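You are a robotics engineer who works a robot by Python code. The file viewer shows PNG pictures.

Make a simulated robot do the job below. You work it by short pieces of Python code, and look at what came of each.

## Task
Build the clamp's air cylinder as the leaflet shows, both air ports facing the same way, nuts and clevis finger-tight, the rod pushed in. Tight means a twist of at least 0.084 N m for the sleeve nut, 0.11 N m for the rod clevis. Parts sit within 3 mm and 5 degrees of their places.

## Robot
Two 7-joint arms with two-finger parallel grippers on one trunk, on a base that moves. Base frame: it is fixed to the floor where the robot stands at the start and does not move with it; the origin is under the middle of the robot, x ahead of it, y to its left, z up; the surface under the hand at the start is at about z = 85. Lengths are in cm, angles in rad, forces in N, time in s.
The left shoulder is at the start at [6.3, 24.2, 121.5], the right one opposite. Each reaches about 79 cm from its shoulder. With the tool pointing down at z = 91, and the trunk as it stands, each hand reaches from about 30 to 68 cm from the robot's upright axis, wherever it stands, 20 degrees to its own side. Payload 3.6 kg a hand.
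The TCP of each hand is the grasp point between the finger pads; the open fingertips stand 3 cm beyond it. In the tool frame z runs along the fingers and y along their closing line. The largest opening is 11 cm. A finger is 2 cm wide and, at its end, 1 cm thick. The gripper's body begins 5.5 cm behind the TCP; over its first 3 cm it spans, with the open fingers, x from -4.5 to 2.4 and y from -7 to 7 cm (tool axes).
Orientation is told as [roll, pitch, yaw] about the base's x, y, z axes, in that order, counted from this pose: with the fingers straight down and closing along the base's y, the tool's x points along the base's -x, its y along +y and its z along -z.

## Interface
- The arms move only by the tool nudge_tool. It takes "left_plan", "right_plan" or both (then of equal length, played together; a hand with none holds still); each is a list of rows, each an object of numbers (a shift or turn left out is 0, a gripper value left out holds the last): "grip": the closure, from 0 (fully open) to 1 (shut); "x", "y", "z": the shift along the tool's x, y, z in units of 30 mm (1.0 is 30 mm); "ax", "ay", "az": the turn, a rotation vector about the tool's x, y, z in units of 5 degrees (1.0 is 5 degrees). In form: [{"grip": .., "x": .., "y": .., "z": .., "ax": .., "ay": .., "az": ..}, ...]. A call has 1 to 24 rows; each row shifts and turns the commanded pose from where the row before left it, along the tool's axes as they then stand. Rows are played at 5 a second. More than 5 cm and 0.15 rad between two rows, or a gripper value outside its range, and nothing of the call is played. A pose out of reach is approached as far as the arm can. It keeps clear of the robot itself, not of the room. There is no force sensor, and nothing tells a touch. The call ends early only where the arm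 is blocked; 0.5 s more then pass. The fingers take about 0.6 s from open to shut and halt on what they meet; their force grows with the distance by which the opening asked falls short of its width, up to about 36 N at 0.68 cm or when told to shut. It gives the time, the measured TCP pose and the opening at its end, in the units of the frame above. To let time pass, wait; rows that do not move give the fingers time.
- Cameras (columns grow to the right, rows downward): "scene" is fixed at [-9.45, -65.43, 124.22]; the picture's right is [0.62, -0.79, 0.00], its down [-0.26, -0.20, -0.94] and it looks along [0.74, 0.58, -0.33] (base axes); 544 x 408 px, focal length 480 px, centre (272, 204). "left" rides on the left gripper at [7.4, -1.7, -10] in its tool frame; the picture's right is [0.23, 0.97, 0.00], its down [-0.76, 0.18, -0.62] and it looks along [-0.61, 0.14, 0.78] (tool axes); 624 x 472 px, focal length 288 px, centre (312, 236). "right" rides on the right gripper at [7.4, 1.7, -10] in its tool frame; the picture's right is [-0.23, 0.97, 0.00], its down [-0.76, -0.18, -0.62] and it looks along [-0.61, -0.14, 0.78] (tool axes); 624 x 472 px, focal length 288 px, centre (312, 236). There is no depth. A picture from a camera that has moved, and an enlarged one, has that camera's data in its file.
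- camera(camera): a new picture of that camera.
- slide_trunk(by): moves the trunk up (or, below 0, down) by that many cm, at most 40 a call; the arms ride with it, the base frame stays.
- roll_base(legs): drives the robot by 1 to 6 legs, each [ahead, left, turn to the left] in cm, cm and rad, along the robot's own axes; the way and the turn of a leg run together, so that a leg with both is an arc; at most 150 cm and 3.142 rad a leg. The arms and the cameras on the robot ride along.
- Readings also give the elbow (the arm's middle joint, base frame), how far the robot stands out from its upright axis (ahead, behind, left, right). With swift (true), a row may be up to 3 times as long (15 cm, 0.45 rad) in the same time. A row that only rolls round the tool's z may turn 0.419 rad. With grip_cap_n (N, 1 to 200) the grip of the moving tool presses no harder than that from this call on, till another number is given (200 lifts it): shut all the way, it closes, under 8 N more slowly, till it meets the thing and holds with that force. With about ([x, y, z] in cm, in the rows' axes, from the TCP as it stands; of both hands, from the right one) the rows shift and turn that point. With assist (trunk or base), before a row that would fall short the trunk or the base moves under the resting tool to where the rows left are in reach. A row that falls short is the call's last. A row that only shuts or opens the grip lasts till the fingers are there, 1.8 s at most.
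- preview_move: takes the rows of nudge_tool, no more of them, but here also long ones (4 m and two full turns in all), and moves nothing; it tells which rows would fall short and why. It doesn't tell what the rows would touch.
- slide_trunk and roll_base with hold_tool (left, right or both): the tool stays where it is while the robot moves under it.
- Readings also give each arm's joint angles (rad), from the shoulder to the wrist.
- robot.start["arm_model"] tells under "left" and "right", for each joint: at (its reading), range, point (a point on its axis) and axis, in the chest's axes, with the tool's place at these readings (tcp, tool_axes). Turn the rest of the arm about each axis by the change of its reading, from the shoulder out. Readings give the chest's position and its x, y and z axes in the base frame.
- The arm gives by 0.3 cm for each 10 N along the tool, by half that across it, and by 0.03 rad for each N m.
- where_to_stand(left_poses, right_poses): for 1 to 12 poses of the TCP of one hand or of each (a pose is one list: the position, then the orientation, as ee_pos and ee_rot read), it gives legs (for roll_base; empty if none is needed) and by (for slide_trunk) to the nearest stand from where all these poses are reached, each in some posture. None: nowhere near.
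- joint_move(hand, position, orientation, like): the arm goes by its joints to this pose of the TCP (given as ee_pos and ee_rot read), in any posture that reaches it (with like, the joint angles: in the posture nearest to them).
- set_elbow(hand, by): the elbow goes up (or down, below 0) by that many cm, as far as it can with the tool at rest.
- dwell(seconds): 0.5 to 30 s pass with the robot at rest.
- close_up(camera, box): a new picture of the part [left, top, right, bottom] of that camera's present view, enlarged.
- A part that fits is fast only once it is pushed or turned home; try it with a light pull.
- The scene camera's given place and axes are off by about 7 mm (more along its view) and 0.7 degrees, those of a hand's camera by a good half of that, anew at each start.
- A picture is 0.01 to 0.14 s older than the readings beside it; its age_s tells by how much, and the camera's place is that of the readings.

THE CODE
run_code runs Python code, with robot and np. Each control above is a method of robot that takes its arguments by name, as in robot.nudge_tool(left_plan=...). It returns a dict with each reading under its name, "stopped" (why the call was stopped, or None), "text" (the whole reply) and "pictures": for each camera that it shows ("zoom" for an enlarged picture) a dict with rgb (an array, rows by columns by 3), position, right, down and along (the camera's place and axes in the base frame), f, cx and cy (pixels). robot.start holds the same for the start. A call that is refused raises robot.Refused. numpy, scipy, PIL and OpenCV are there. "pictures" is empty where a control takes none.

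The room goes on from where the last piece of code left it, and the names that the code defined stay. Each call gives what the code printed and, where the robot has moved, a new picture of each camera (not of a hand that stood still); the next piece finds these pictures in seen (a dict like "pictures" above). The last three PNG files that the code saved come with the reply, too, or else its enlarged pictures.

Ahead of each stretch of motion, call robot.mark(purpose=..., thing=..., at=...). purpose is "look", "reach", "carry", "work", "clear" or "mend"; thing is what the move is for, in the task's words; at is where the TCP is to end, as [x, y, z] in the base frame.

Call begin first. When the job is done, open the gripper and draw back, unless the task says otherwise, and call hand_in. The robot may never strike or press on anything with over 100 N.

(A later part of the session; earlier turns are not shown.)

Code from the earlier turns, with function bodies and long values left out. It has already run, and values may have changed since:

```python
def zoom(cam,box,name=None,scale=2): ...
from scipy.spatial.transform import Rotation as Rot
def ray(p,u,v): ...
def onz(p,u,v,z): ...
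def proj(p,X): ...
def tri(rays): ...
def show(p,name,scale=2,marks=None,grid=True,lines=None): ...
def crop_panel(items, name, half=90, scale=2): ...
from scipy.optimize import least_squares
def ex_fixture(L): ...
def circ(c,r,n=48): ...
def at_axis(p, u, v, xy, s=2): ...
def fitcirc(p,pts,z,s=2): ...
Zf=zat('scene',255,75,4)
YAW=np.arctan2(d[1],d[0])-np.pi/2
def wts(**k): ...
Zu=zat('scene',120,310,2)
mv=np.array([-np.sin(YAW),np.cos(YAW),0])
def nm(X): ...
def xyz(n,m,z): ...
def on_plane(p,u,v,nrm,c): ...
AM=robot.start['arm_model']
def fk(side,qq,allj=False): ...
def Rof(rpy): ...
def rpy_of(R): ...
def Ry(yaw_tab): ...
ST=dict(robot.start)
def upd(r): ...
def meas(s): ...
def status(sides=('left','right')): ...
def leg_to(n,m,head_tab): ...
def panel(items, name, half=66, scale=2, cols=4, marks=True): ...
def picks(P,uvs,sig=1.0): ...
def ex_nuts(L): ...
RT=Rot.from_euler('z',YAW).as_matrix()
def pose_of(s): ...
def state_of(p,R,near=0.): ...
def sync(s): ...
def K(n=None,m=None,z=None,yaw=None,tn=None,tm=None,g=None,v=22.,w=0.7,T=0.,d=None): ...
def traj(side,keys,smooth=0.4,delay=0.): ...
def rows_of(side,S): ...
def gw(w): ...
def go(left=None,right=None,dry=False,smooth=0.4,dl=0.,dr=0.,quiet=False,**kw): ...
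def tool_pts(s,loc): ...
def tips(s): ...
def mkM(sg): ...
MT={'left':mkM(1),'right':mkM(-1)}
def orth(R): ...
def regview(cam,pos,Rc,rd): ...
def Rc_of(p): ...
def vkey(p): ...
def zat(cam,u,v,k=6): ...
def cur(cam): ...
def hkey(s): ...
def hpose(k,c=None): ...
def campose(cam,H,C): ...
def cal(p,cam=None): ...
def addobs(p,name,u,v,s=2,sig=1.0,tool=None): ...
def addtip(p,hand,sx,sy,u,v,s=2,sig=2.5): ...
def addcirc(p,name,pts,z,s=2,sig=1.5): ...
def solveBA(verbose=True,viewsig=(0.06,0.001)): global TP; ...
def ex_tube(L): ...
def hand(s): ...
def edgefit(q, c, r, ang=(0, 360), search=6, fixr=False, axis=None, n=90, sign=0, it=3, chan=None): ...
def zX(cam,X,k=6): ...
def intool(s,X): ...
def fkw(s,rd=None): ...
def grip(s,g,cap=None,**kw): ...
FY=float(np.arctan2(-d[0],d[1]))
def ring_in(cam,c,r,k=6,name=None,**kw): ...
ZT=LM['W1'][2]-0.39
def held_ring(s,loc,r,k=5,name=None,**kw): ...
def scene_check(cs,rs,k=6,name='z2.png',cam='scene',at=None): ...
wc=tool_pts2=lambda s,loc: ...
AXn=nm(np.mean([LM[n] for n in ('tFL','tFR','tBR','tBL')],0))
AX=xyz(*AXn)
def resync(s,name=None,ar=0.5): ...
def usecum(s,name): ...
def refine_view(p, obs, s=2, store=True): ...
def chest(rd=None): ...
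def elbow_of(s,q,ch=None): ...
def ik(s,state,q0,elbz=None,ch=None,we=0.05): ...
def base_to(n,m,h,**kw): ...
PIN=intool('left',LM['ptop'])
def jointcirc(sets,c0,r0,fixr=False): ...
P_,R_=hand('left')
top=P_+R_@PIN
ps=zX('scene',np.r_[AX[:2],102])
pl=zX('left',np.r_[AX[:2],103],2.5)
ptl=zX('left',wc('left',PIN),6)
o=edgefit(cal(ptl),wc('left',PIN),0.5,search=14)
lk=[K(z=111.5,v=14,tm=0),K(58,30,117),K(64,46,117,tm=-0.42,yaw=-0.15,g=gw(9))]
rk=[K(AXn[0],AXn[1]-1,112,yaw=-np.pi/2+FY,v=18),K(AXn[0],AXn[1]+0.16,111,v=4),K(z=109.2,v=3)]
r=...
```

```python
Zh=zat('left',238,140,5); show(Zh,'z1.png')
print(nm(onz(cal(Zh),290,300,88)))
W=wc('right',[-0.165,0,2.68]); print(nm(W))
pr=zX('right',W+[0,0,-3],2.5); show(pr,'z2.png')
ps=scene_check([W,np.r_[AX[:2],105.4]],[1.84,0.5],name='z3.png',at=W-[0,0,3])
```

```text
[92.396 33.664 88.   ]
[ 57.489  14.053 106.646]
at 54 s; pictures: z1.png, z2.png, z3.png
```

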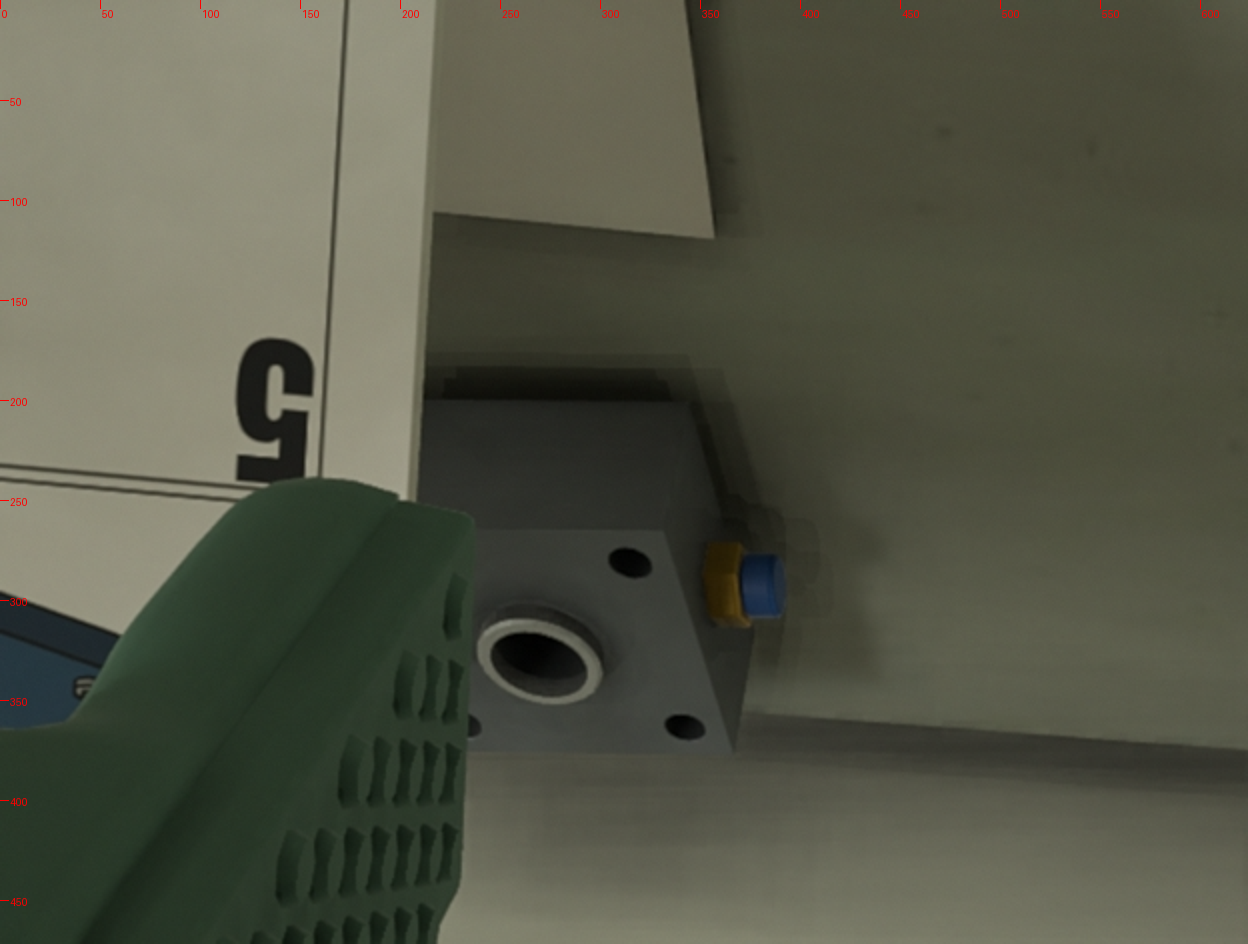

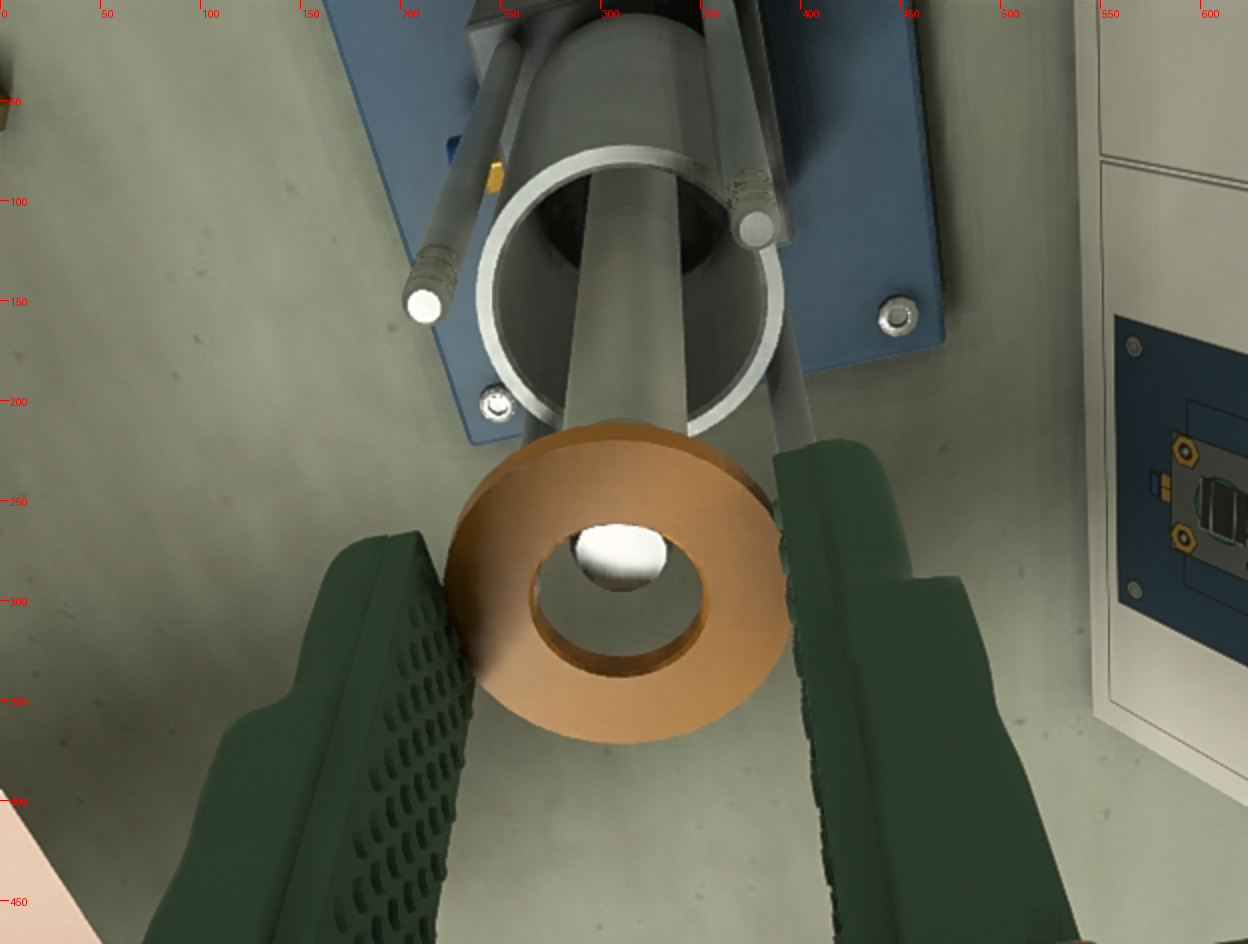

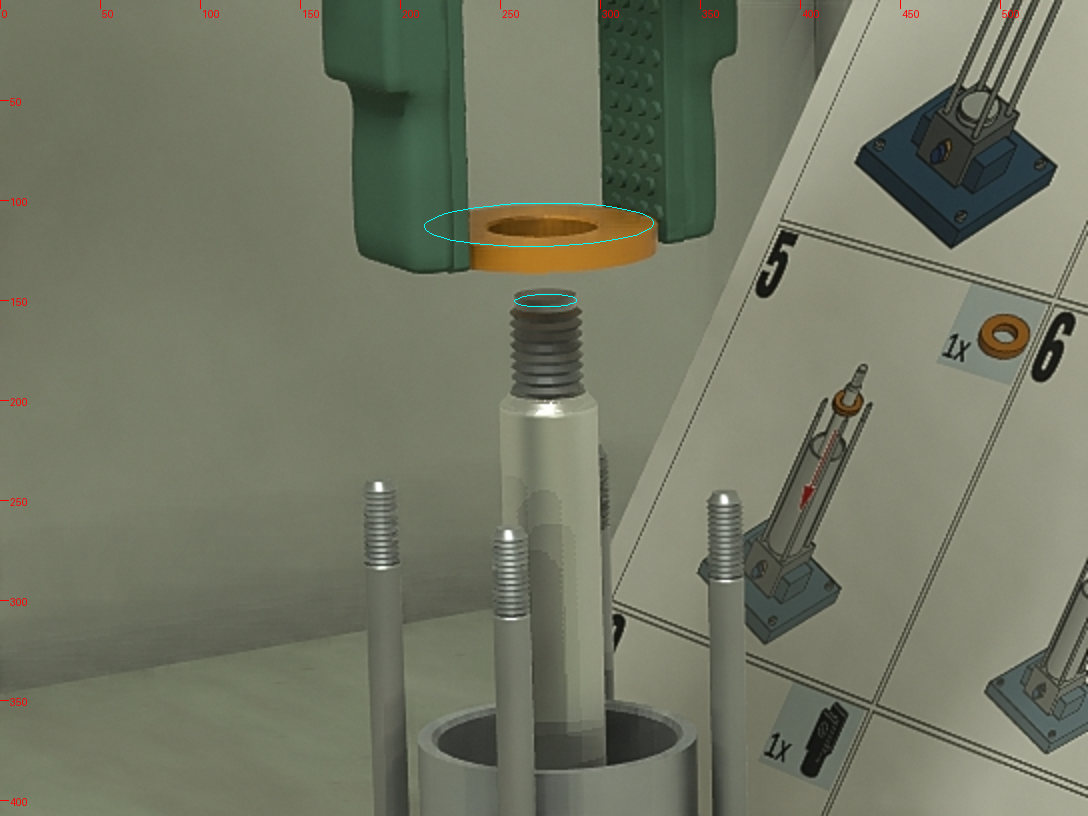

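```python
refine_view(pr,[('tFL',424,306),('tBL',756,229),('sFR',497,405),('sBR',898,316)])
RTOP,e=tri([ray(cal(pr),621/2,551/2),ray(cal(ps),545/2,294/2)]); print(nm(RTOP),e)
W=nm(wc('right',[-0.165,0,2.68])); d=nm(RTOP)[:2]-W[:2]; print(W,d)
r=go(None,[K(d=[d[0],d[1],-0.8],v=3),K(d=[0,0,-1.6],v=4),K(d=[0,0,-1.2],v=2.5),K(d=[0,0,-(W[2]-3.6-98.9)],v=5)])
W=wc('right',[-0.165,0,2.68]); print(nm(W))
ps=scene_check([W],[1.84],name='z3.png')
pr=zX('right',W,2.5); show(pr,'z2.png')
```

```text
view corr [ 0.048 -0.026 -0.022] [-0.7 -0.5 -0.4] res [-0.004 -0.005  0.001  0.001  0.01  -0.011 -0.004  0.015]
[ 57.536  14.016 105.515] [0.0036237341036324967, 0.003623734103623325]
[ 57.538  14.025 106.624] [-0.003 -0.009]
>> ["right joints allow a turn about the tool's z of: [4.014, -2.269]"]
right nm [ 57.469  14.12  101.5  ] err [-0.092 -0.067  0.024] roterr [0.001 0.001 0.004] yawT -1.572 w 3.56 q [1.6, -0.016, -1.471, 1.299, -2.353, 2.011, -0.813] elb [ 50.3 -14.1 118.9]
t 56.6 stopped None chest [ 15.258   2.929 121.71 ]
[57.462 13.983 98.854]
at 57 s; pictures: scene, right, z3.png, z2.png
```

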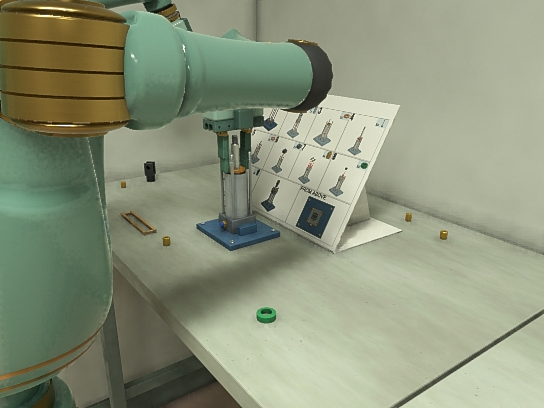

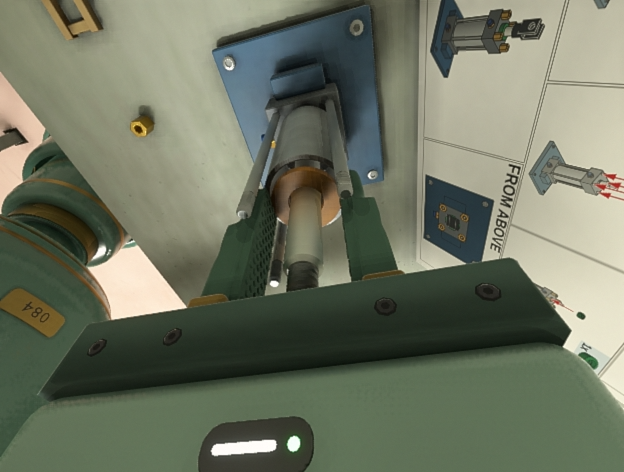

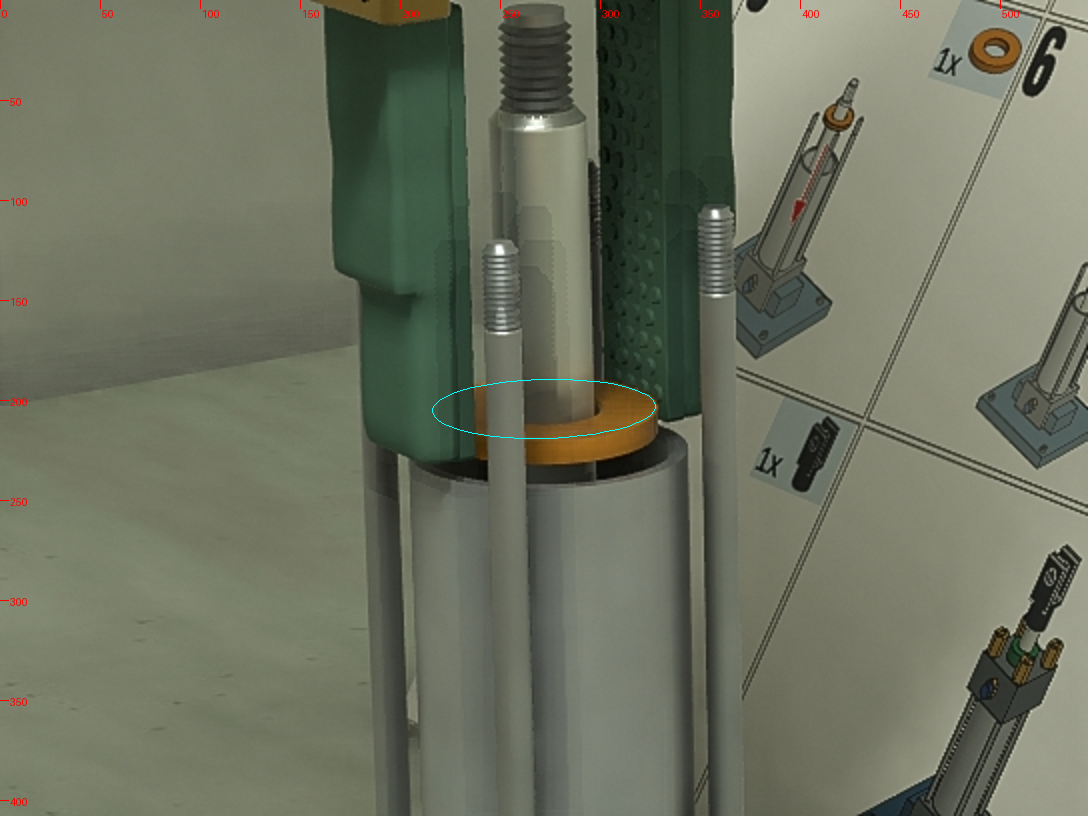

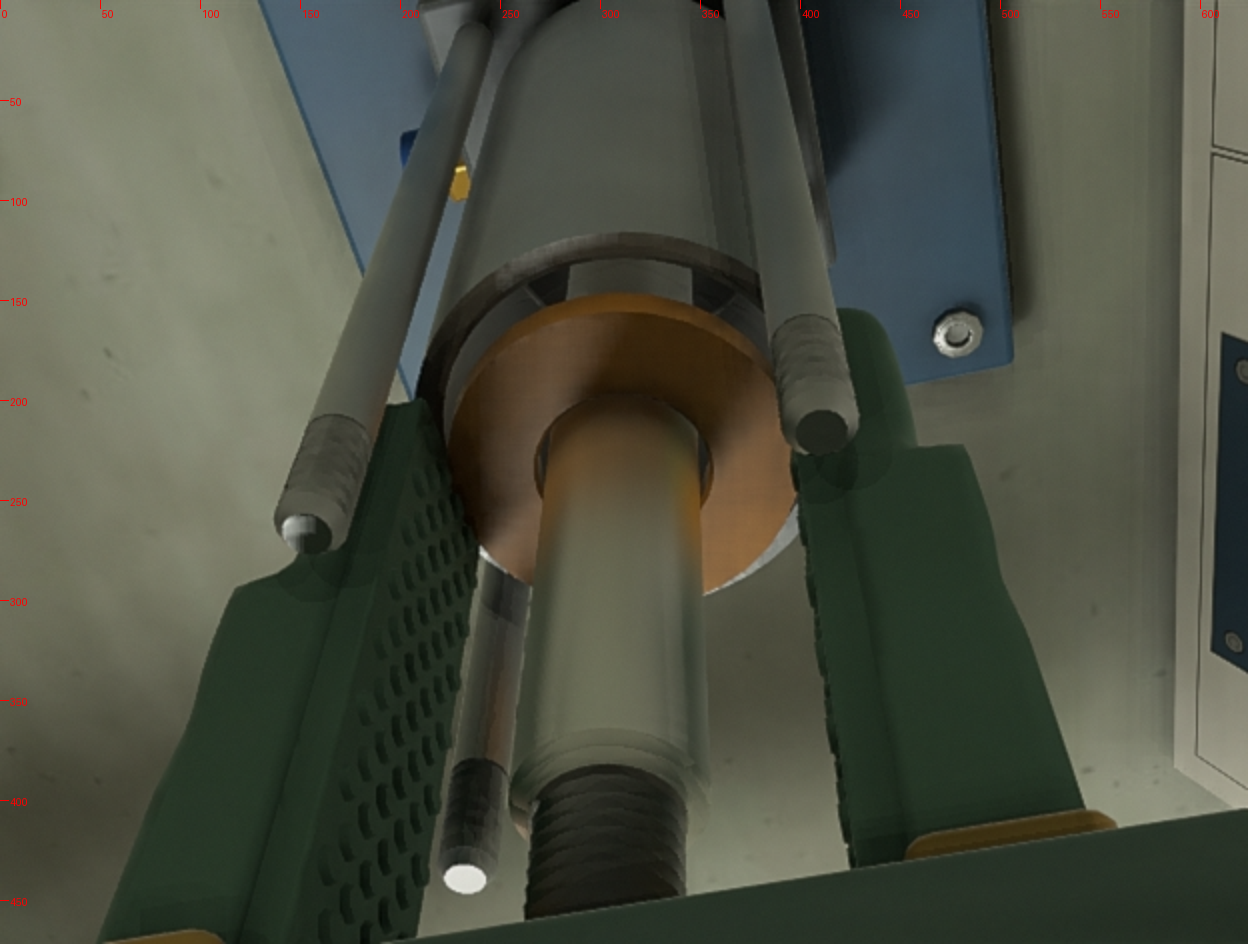

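```python
robot.mark(purpose='clear',thing='second orange washer',at=list(xyz(56,7.5,112)))
grip('right',gw(5.2))
r=go(None,[K(z=110.5,v=16),K(56,7.5,112.5,v=14)])
p=zX('right',np.r_[AX[:2],93],5); q=cal(p); show(p,'z1.png',lines=[proj(q,circ(np.r_[AX[:2],92.1],1.84))])
q=cal(Zh)
for z in (87.8,88,88.2):
    H=[nm(onz(q,u/2,v/2,z)) for u,v in ((629,562),(684,727),(668,530),(737,752))]; print(z,H,np.linalg.norm(H[0]-H[1]))
print('bottom',nm(onz(q,687/2,402/2,ZT)),nm(onz(q,425/2,399/2,ZT)),'boss',nm(onz(q,540/2,660/2,88.5)),'stand',nm(onz(q,714/2,238/2,ZT+.3)),'back edge',nm(onz(q,750/2,713/2,ZT)),nm(onz(q,1240/2,748/2,ZT)))
show(zat('left',330,120,2),'z2.png')
```

```text
grip right 5.12 t 57.1 None
>> ["right joints allow a turn about the tool's z of: [4.189, -2.269]"]
right nm [ 55.919   7.4   112.73 ] err [-0.081 -0.1    0.23 ] roterr [ 0.003 -0.003  0.   ] yawT -1.576 w 5.12 q [1.806, 0.201, -1.391, 1.566, -2.241, 2.211, -0.843] elb [ 51.  -20.5 125.6]
t 59.1 stopped None chest [ 15.251   2.916 121.75 ]
87.8 [array([91.595, 34.6  , 87.8  ]), array([95.768, 34.966, 87.8  ]), array([90.766, 35.38 , 87.8  ]), array([96.367, 35.864, 87.8  ])] 4.189391957921624
88 [array([91.381, 34.661, 88.   ]), array([95.531, 35.025, 88.   ]), array([90.557, 35.437, 88.   ]), array([96.126, 35.918, 88.   ])] 4.165818596384997
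88.2 [array([91.167, 34.723, 88.2  ]), array([95.293, 35.085, 88.2  ]), array([90.347, 35.494, 88.2  ]), array([95.885, 35.973, 88.2  ])] 4.142245234848344
bottom [90.616 35.335 84.979] [91.003 30.776 84.979] boss [93.429 32.871 88.5  ] stand [86.813 36.323 85.279] back edge [98.561 35.493 84.979] [98.568 45.185 84.979]
at 59 s; pictures: scene, right, z1.png, z2.png
```

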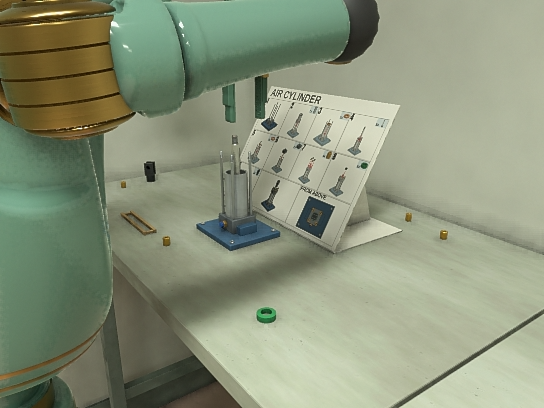

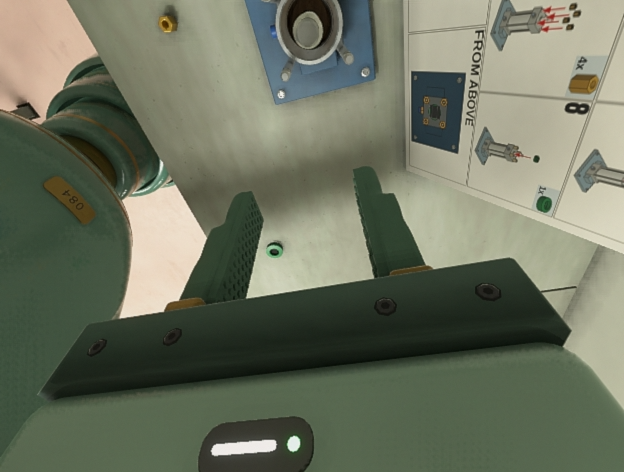

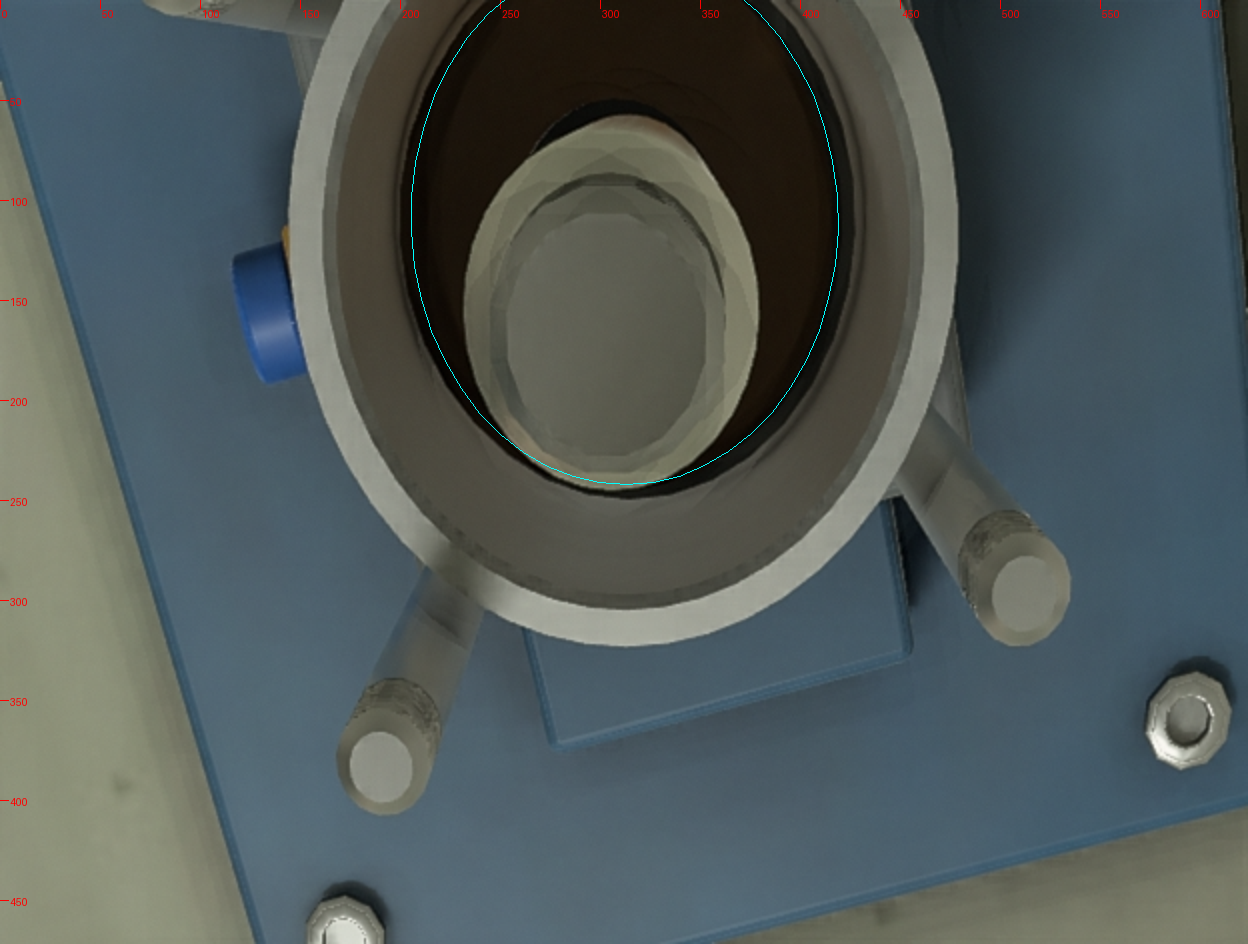

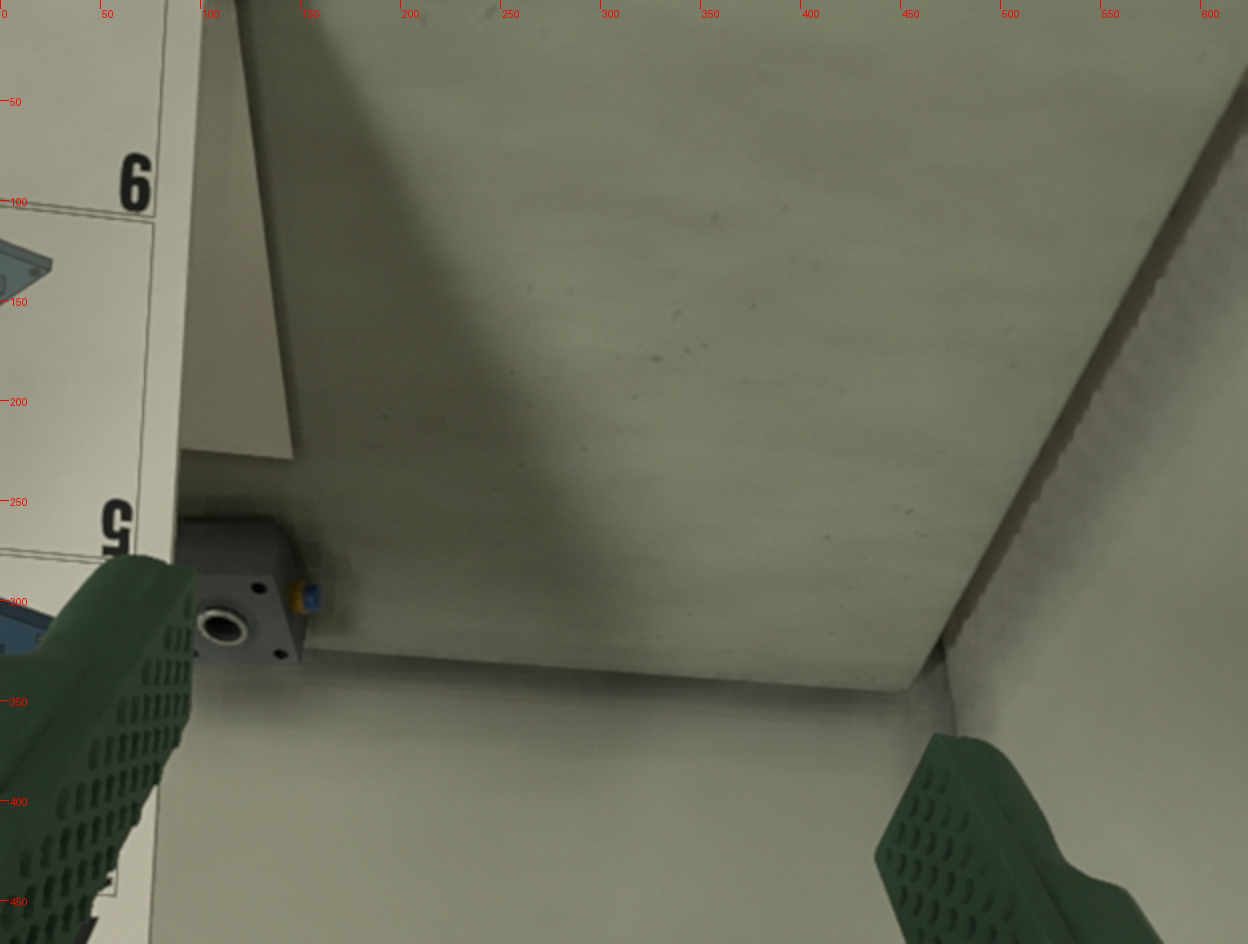

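```python
pr=zat('right',100,180,1.6); show(pr,'z1.png')
ps=zat('scene',90,270,1.5); show(ps,'z2.png')
q=cal(zat('left',330,120,2))
print('wall corner',nm(on_plane(q,942/2,650/2,mv,68.3)),nm(on_plane(q,955/2,730/2,mv,68.3)),'table corner',nm(onz(q,905/2,691/2,ZT)))
print(nm(np.r_[ST['robot x, y, heading'][:2],0]),ST['robot x, y, heading'][2]-YAW,ST['stands out'])
show(zat('left',130,120,1.8),'z3.png')
```

```text
wall corner [99.384 68.3   81.325] [99.376 68.3   86.578] table corner [98.555 65.604 84.979]
[10.899  2.082  0.   ] 0.1159347702891152 [61.3, 31.7, 55.7, 33.8]
at 59 s; pictures: z1.png, z2.png, z3.png
```

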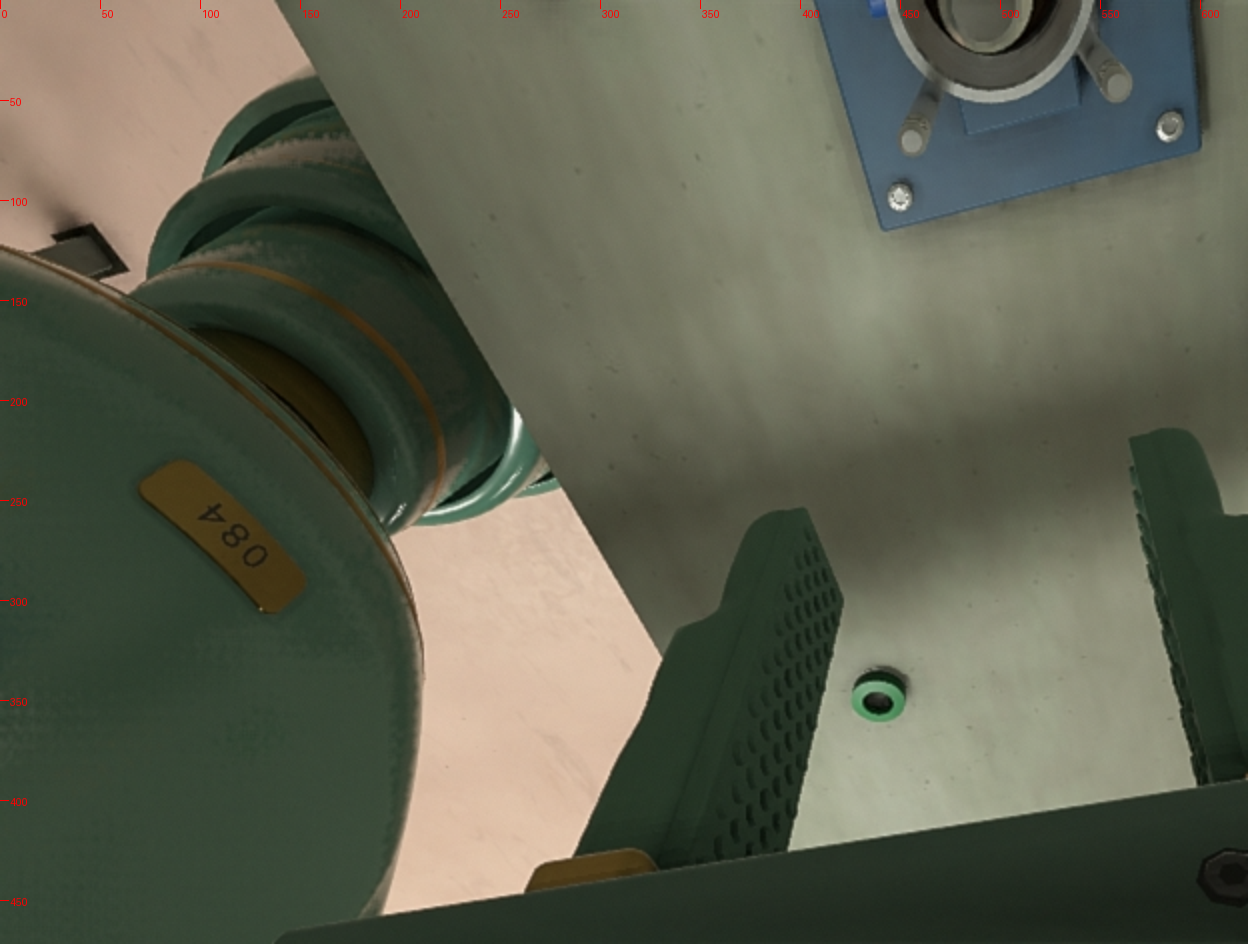

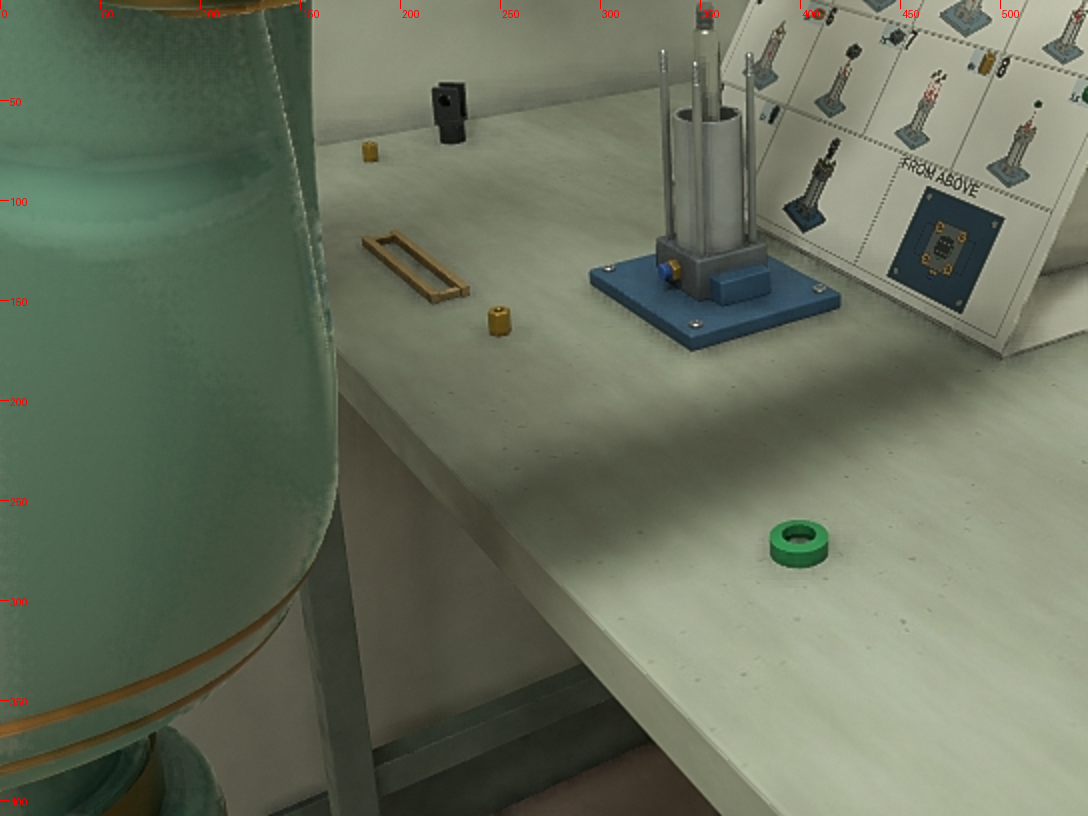

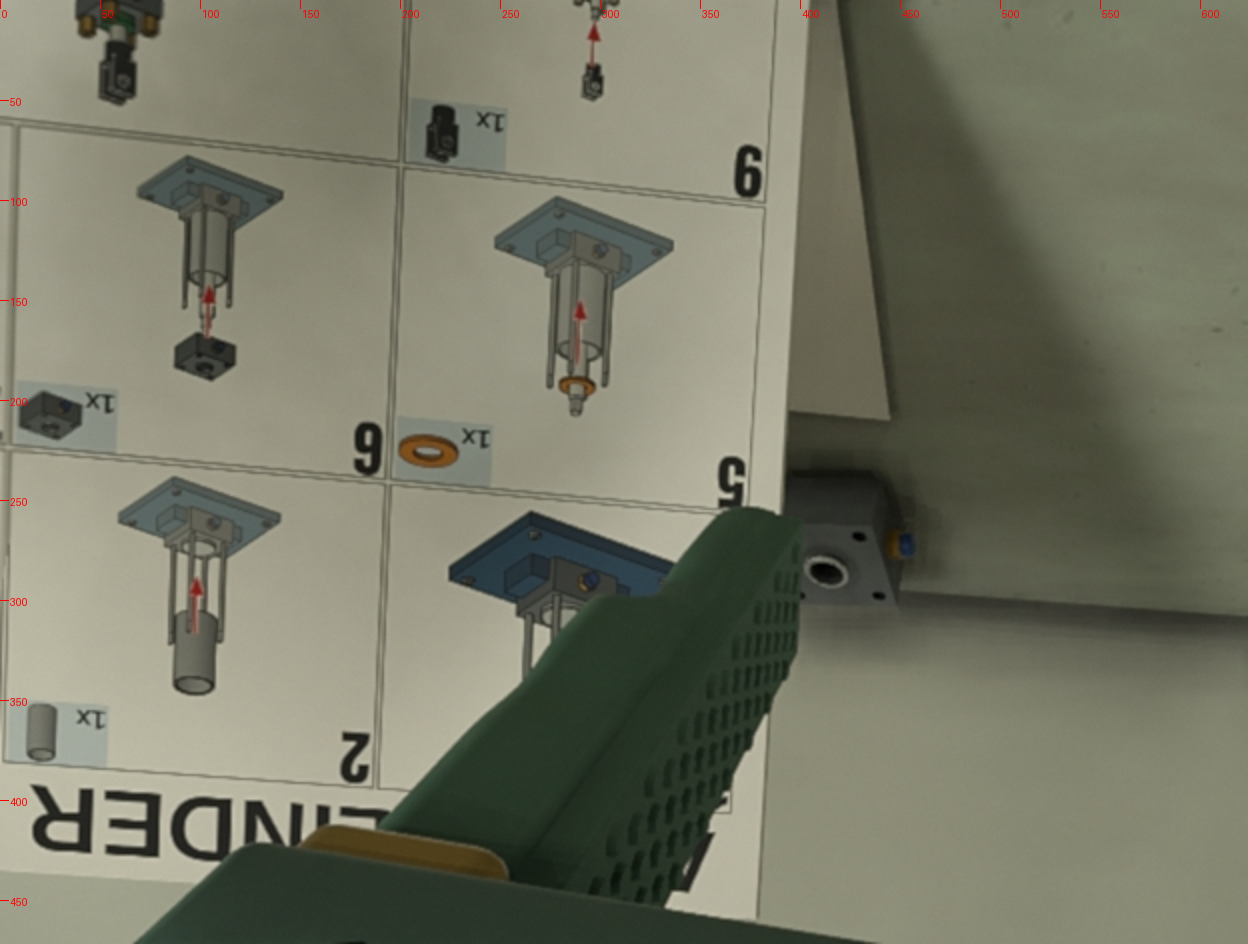

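```python
qs=cal(Zf); ql=cal(zat('left',330,120,2))
o1,d1=ray(qs,558/2,400/2); o2,d2=ray(ql,948/2,690/2)
t=np.linalg.solve(np.c_[d1[:2],-d2[:2]],(o2-o1)[:2]); print('room corner',nm(o1+t[0]*d1))
def rob(X,b):
    c,s=np.cos(b[2]),np.sin(b[2]); d=X[:2]-np.array(b[:2]); return np.array([c*d[0]+s*d[1],-s*d[0]+c*d[1],X[2]])
def support(q,uvs,b,cen=(1.0,0)):
    for u,v in uvs:
        o,d=ray(q,u/2,v/2); O=rob(o,b); D=rob(o+d,b)-O
        t=((np.array(cen)-O[:2])@D[:2])/(D[:2]@D[:2]); X=O+t*D; nr=np.array([D[1],-D[0]])/np.hypot(*D[:2]); nr*=np.sign(nr@(X[:2]-cen))
        print(f'  z {X[2]:.1f} dir {np.degrees(np.arctan2(nr[1],nr[0])):.0f} support {nr@X[:2]:.1f}')
B=ST['robot x, y, heading']
print('scene B'); support(cal(ps),[(312,50),(318,200),(333,330),(338,430),(330,520),(300,595),(240,675),(170,725),(225,800)],B)
print('right cam'); support(cal(pr),[(382,910),(410,780),(423,660),(410,590),(380,520),(300,420),(200,335),(0,245)],B)
print('scene start'); support(cal(Zu),[(100,100),(135,300),(142,440),(125,540),(80,640),(0,745)],robot.start['robot x, y, heading'])
print(rob(np.array(ST['chest position']),B))
```

```text
room corner [100.151  68.656 111.583]
scene B
  z 109.8 dir -23 support 17.2
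  z 102.9 dir -23 support 16.7
  z 96.5 dir -23 support 16.6
  z 91.3 dir -22 support 16.3
  z 86.5 dir -21 support 15.4
  z 82.4 dir -20 support 13.6
  z 78.4 dir -17 support 10.3
  z 76.3 dir -14 support 6.9
  z 71.1 dir -16 support 8.7
right cam
  z 97.8 dir -59 support 18.8
  z 90.5 dir -61 support 16.7
  z 82.5 dir -65 support 13.7
  z 77.8 dir -69 support 10.8
  z 73.8 dir -73 support 7.0
  z 71.1 dir -81 support 0.3
  z 72.3 dir 92 support 5.8
  z 79.2 dir 84 support 12.4
scene start
  z 101.1 dir -23 support 16.7
  z 94.1 dir -23 support 16.6
  z 88.9 dir -23 support 16.0
  z 85.2 dir -22 support 15.0
  z 81.7 dir -20 support 13.1
  z 78.3 dir -18 support 10.2
[  4.42    0.326 121.75 ]
at 59 s; pictures: 363_zoom.png
```

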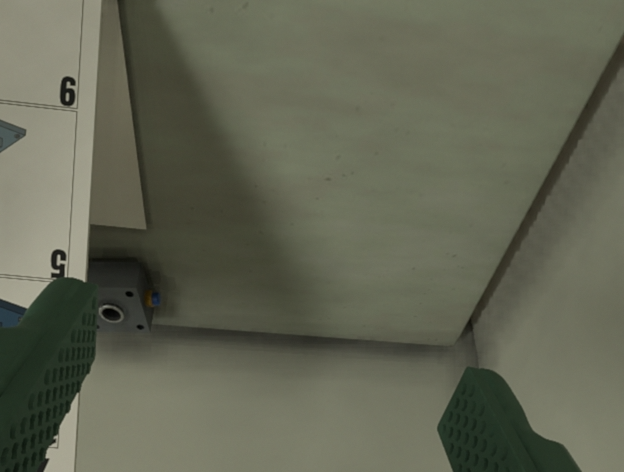

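```python
q=cal(cur('right')); P_,R_=hand('right')
def tool_on(q,u,v,axis,val,H):
    o,d=ray(q,u,v); o=H[1].T@(o-H[0]); d=H[1].T@d; return o+d*(val-o[axis])/d[axis]
for uv in [(90,324),(513,258),(38,397),(572,331)]:
    print(uv,tool_on(q,*uv,2,-5.5,(P_,R_)),tool_on(q,*uv,0,2.4,(P_,R_)),tool_on(q,*uv,0,2.0,(P_,R_)))
# the scene picture of the hand at the tube (earlier) is gone; take the present left hand from the right camera's past instead
ps=zat('scene',235,70,3); qs=cal(ps)
box=lambda x0,x1,y0,y1,z:[P_+R_@np.array(a) for a in ([x0,y0,z],[x1,y0,z],[x1,y1,z],[x0,y1,z],[x0,y0,z])]
show(ps,'z1.png',lines=[proj(qs,box(-2.4,2.4,-7,7,-5.5))])
import os; print(sorted(os.listdir('.'))[:400])
```

```text
(90, 324) [ 2.278 -5.394 -5.5  ] [ 2.4   -5.22  -5.609] [ 2.    -5.793 -5.25 ]
(513, 258) [ 2.264  5.478 -5.5  ] [ 2.4    5.392 -5.621] [ 2.     5.646 -5.263]
(38, 397) [ -1.263 -10.506  -5.5  ] [ 2.4   -5.241 -7.463] [ 2.    -5.816 -7.249]
(572, 331) [-1.122  7.641 -5.5  ] [ 2.4    5.398 -7.418] [ 2.     5.652 -7.2  ]
['.link', '.mark', '.new', '.shown', 'now.json', 'pics', 'printed.txt', 'z1.png', 'z2.png', 'z3.png']
at 59 s; pictures: z1.png
```

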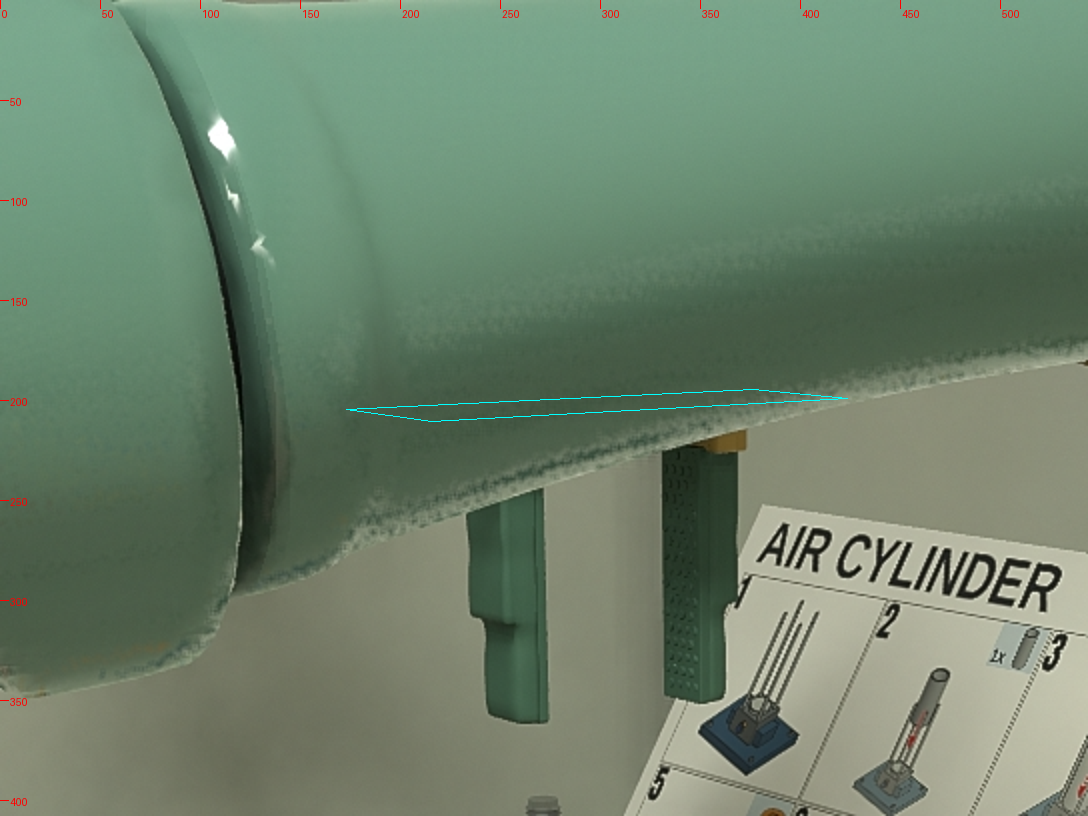

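```python
CH_rel=rob(np.array(ST['chest position']),ST['robot x, y, heading']); CH_rel[1]=0
def chest_at(n,m,h,z=121.7,x=4.3,pitch=0.122):
    Rz=Rot.from_euler('z',YAW+h).as_matrix(); return xyz(n,m,0)+Rz@np.array([x,0,z]),Rz@Rot.from_euler('y',pitch).as_matrix()
LF0=np.array([66.2,85.2]); LF1=np.array([82.6,111.5]); LFM=(-5.9,37.0)
def d_leaf(P):  # distance of points (n,m,z) to the leaflet's sheet
    a=LF1-LF0; t=np.clip(((P[:,[0,2]]-LF0)@a)/(a@a),0,1); d2=np.linalg.norm(P[:,[0,2]]-(LF0+t[:,None]*a),axis=1)
    dm=np.maximum(0,np.maximum(P[:,1]-LFM[1],LFM[0]-P[:,1])); return np.hypot(d2,dm)
def body_pts(s,q,ch,w=7.5):
    c,C=ch; p,R,pts=fk(s,q,True); W=lambda X:(c+np.asarray(X)@C.T)@RT
    L=lambda a,b,n:np.linspace(a,b,n)
    out={'upper':(W(L(pts[1],pts[3],8)),4.8),'fore':(W(L(pts[3],pts[5],10)),4.3),'wrist':(W([pts[5]]),5.0)}
    T=lambda X:W(p+np.asarray(X,float)@R.T)
    out['neck']=(T(L([0,0,-19],[0,0,-11],4)),4.3)
    out['body']=(T([[x,y,z] for x in(-2.4,2.4) for y in(-5.5,0,5.5) for z in(-5.5,-10.5)]+[[-4.6,y,z] for y in(-2.5,2.5) for z in(-5.3,-10.5)]),0.)
    out['cam']=(T([MT[s][0]+[0,0,-1]]),2.5)
    out['fing']=(T([[x,sy*(w/2+y),z] for x in(-1,1) for sy in(-1,1) for y,z in((0,3),(1,3),(1.6,0),(1.7,-5.5))]),0.)
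    return out
def clear(s,q,ch,w=7.5):
    res={}
    for k,(P,r) in body_pts(s,q,ch,w).items():
        for nme,d in (('leaf',d_leaf(P)),('back',100.15-P[:,0]),('side',68.6-P[:,1]),('table',np.where(P[:,0]>33-r,P[:,2]-85,99))):
            if k=='fing' and nme=='table': nme='ftab'
            v=d.min()-r
            if nme not in res or v<res[nme][0]: res[nme]=(round(float(v),1),k)
    return res
def ik2(s,state,q0,ch,elb=None,we=0.03):
    c,C=ch; P,R=pose_of(state); lo,hi=np.array(AM[s]['range']).T
    def f(q):
        p,Rr,pts=fk(s,q,True); e=[c+C@p-P,30*Rot.from_matrix((C@Rr)@R.T).as_rotvec(),0.02*(q-q0)]
        if elb is not None: e.append(we*(RT.T@(c+C@pts[3])-elb))
        return np.concatenate(e)
    sol=least_squares(f,np.clip(q0,lo+1e-3,hi-1e-3),bounds=(lo,hi)); return sol.x,round(float(np.linalg.norm(sol.fun[:6])),2),nm(elbow_of(s,sol.x,ch)[0]).round(1)
HC=np.array([93.55,32.85,88.05]); HY=0.087
def head_state(th,phi,back=0.9,dz=-0.25,out=0.):
    # tool points toward azimuth phi (from -m toward +n), tilted th from the vertical
    u=np.array([np.sin(phi),-np.cos(phi),0]); ax=np.cross([0,0,-1],u)*th
    zt=u*np.sin(th)+np.array([0,0,-np.cos(th)])
    return np.r_[HC-back*u+[0,0,dz]-out*zt,ax[:2],-np.pi/2+phi]
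qg=np.array([0.2,1.2,0.,0.6,1.5,-1.4,-0.5])
for (n,m,h) in ((16,22,-1.05),(16,23,-0.9),(16,24,-1.2)):
    ch=chest_at(n,m,h); print(n,m,h,'shoulder',nm(ch[0]+ch[1]@np.array([1.94,24.18,0])))
    for th in (0.6,0.7,0.8):
        for phi in (0.087,0.17):
            q,e,el=ik2('left',head_state(th,phi),qg,ch,np.array([64,55,110]),0.01); print('  ',th,phi,e,q.round(2),el,clear('left',q,ch))
```

```text
16 22 -1.05 shoulder [ 40.072  28.631 121.464]
   0.6 0.087 0.0 [-0.33  1.2   0.45  0.79  2.4  -1.47 -1.11] [ 64.7  45.1 111.3] {'leaf': (3.4, 'fore'), 'back': (1.3, 'fing'), 'side': (18.7, 'upper'), 'table': (5.2, 'cam'), 'ftab': (-0.2, 'fing')}
   0.6 0.17 0.0 [-0.45  1.18  0.55  0.88  2.35 -1.38 -1.03] [ 63.8  46.4 111.2] {'leaf': (3.9, 'fore'), 'back': (1.3, 'fing'), 'side': (17.4, 'upper'), 'table': (5.2, 'cam'), 'ftab': (-0.2, 'fing')}
   0.7 0.087 0.0 [-0.29  1.2   0.39  0.7   2.55 -1.49 -1.21] [ 64.8  44.8 111. ] {'leaf': (4.1, 'fore'), 'back': (1.3, 'fing'), 'side': (17.7, 'wrist'), 'table': (4.0, 'cam'), 'ftab': (-0.1, 'fing')}
   0.7 0.17 0.0 [-0.44  1.17  0.51  0.82  2.5  -1.38 -1.15] [ 63.7  46.3 111. ] {'leaf': (4.7, 'fore'), 'back': (1.4, 'fing'), 'side': (17.5, 'upper'), 'table': (4.0, 'cam'), 'ftab': (-0.1, 'fing')}
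   0.8 0.087 0.0 [-0.21  1.2   0.29  0.59  2.71 -1.55 -1.31] [ 65.2  43.9 110.6] {'leaf': (4.3, 'fore'), 'back': (1.3, 'fing'), 'side': (16.3, 'wrist'), 'table': (2.7, 'cam'), 'ftab': (-0.0, 'fing')}
   0.8 0.17 0.0 [-0.4   1.17  0.45  0.75  2.67 -1.4  -1.26] [ 63.8  46.  110.7] {'leaf': (5.3, 'fore'), 'back': (1.4, 'fing'), 'side': (16.4, 'wrist'), 'table': (2.7, 'cam'), 'ftab': (-0.0, 'fing')}
16 23 -0.9 shoulder [ 38.811  33.154 121.464]
   0.6 0.087 0.0 [ 0.32  1.22 -0.2   0.77  2.34 -1.44 -1.05] [ 64.7  47.3 110.9] {'leaf': (4.4, 'fore'), 'back': (1.3, 'fing'), 'side': (16.5, 'upper'), 'table': (5.2, 'cam'), 'ftab': (-0.2, 'fing')}
   0.6 0.17 0.0 [ 0.18  1.23 -0.08  0.87  2.3  -1.34 -0.97] [ 63.9  48.6 110.9] {'leaf': (4.8, 'fore'), 'back': (1.3, 'fing'), 'side': (15.2, 'upper'), 'table': (5.2, 'cam'), 'ftab': (-0.2, 'fing')}
   0.7 0.087 0.0 [ 0.33  1.21 -0.22  0.7   2.48 -1.44 -1.16] [ 64.7  47.1 110.7] {'leaf': (5.2, 'fore'), 'back': (1.3, 'fing'), 'side': (16.7, 'upper'), 'table': (4.0, 'cam'), 'ftab': (-0.1, 'fing')}
   0.7 0.17 0.0 [ 0.16  1.22 -0.09  0.83  2.44 -1.32 -1.09] [ 63.8  48.7 110.7] {'leaf': (5.8, 'fore'), 'back': (1.4, 'fing'), 'side': (15.1, 'upper'), 'table': (4.0, 'cam'), 'ftab': (-0.1, 'fing')}
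   0.8 0.087 0.0 [ 0.37  1.19 -0.28  0.61  2.64 -1.48 -1.26] [ 64.9  46.5 110.3] {'leaf': (5.7, 'fore'), 'back': (1.3, 'fing'), 'side': (16.3, 'wrist'), 'table': (2.7, 'cam'), 'ftab': (-0.0, 'fing')}
   0.8 0.17 0.0 [ 0.17  1.21 -0.13  0.76  2.6  -1.33 -1.2 ] [ 63.7  48.6 110.4] {'leaf': (6.5, 'fore'), 'back': (1.4, 'fing'), 'side': (15.2, 'upper'), 'table': (2.7, 'cam'), 'ftab': (-0.0, 'fing')}
16 24 -1.2 shoulder [ 40.793  26.959 121.464]
   0.6 0.087 0.0 [-0.68  1.09  0.82  0.8   2.41 -1.49 -1.13] [ 64.7  44.5 111.3] {'leaf': (3.2, 'fore'), 'back': (1.3, 'fing'), 'side': (19.2, 'wrist'), 'table': (5.2, 'cam'), 'ftab': (-0.2, 'fing')}
   0.6 0.17 0.0 [-0.75  1.05  0.87  0.9   2.37 -1.4  -1.05] [ 63.8  45.7 111.3] {'leaf': (3.6, 'fore'), 'back': (1.3, 'fing'), 'side': (18.1, 'upper'), 'table': (5.2, 'cam'), 'ftab': (-0.2, 'fing')}
   0.7 0.087 0.0 [-0.65  1.09  0.77  0.72  2.56 -1.51 -1.23] [ 64.9  44.1 111.1] {'leaf': (3.8, 'fore'), 'back': (1.3, 'fing'), 'side': (17.7, 'wrist'), 'table': (4.0, 'cam'), 'ftab': (-0.1, 'fing')}
   0.7 0.17 0.0 [-0.74  1.05  0.83  0.83  2.52 -1.4  -1.16] [ 63.7  45.6 111.1] {'leaf': (4.4, 'fore'), 'back': (1.4, 'fing'), 'side': (17.8, 'wrist'), 'table': (4.0, 'cam'), 'ftab': (-0.1, 'fing')}
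   0.8 0.087 0.0 [-0.59  1.11  0.69  0.6   2.73 -1.57 -1.32] [ 65.3  43.2 110.7] {'leaf': (3.9, 'fore'), 'back': (1.3, 'fing'), 'side': (16.3, 'wrist'), 'table': (2.7, 'cam'), 'ftab': (-0.0, 'fing')}
   0.8 0.17 0.0 [-0.71  1.06  0.77  0.75  2.68 -1.42 -1.27] [ 63.9  45.2 110.8] {'leaf': (5.0, 'fore'), 'back': (1.4, 'fing'), 'side': (16.4, 'wrist'), 'table': (2.7, 'cam'), 'ftab': (-0.0, 'fing')}
at 59 s; pictures: none, as the robot has not moved
```

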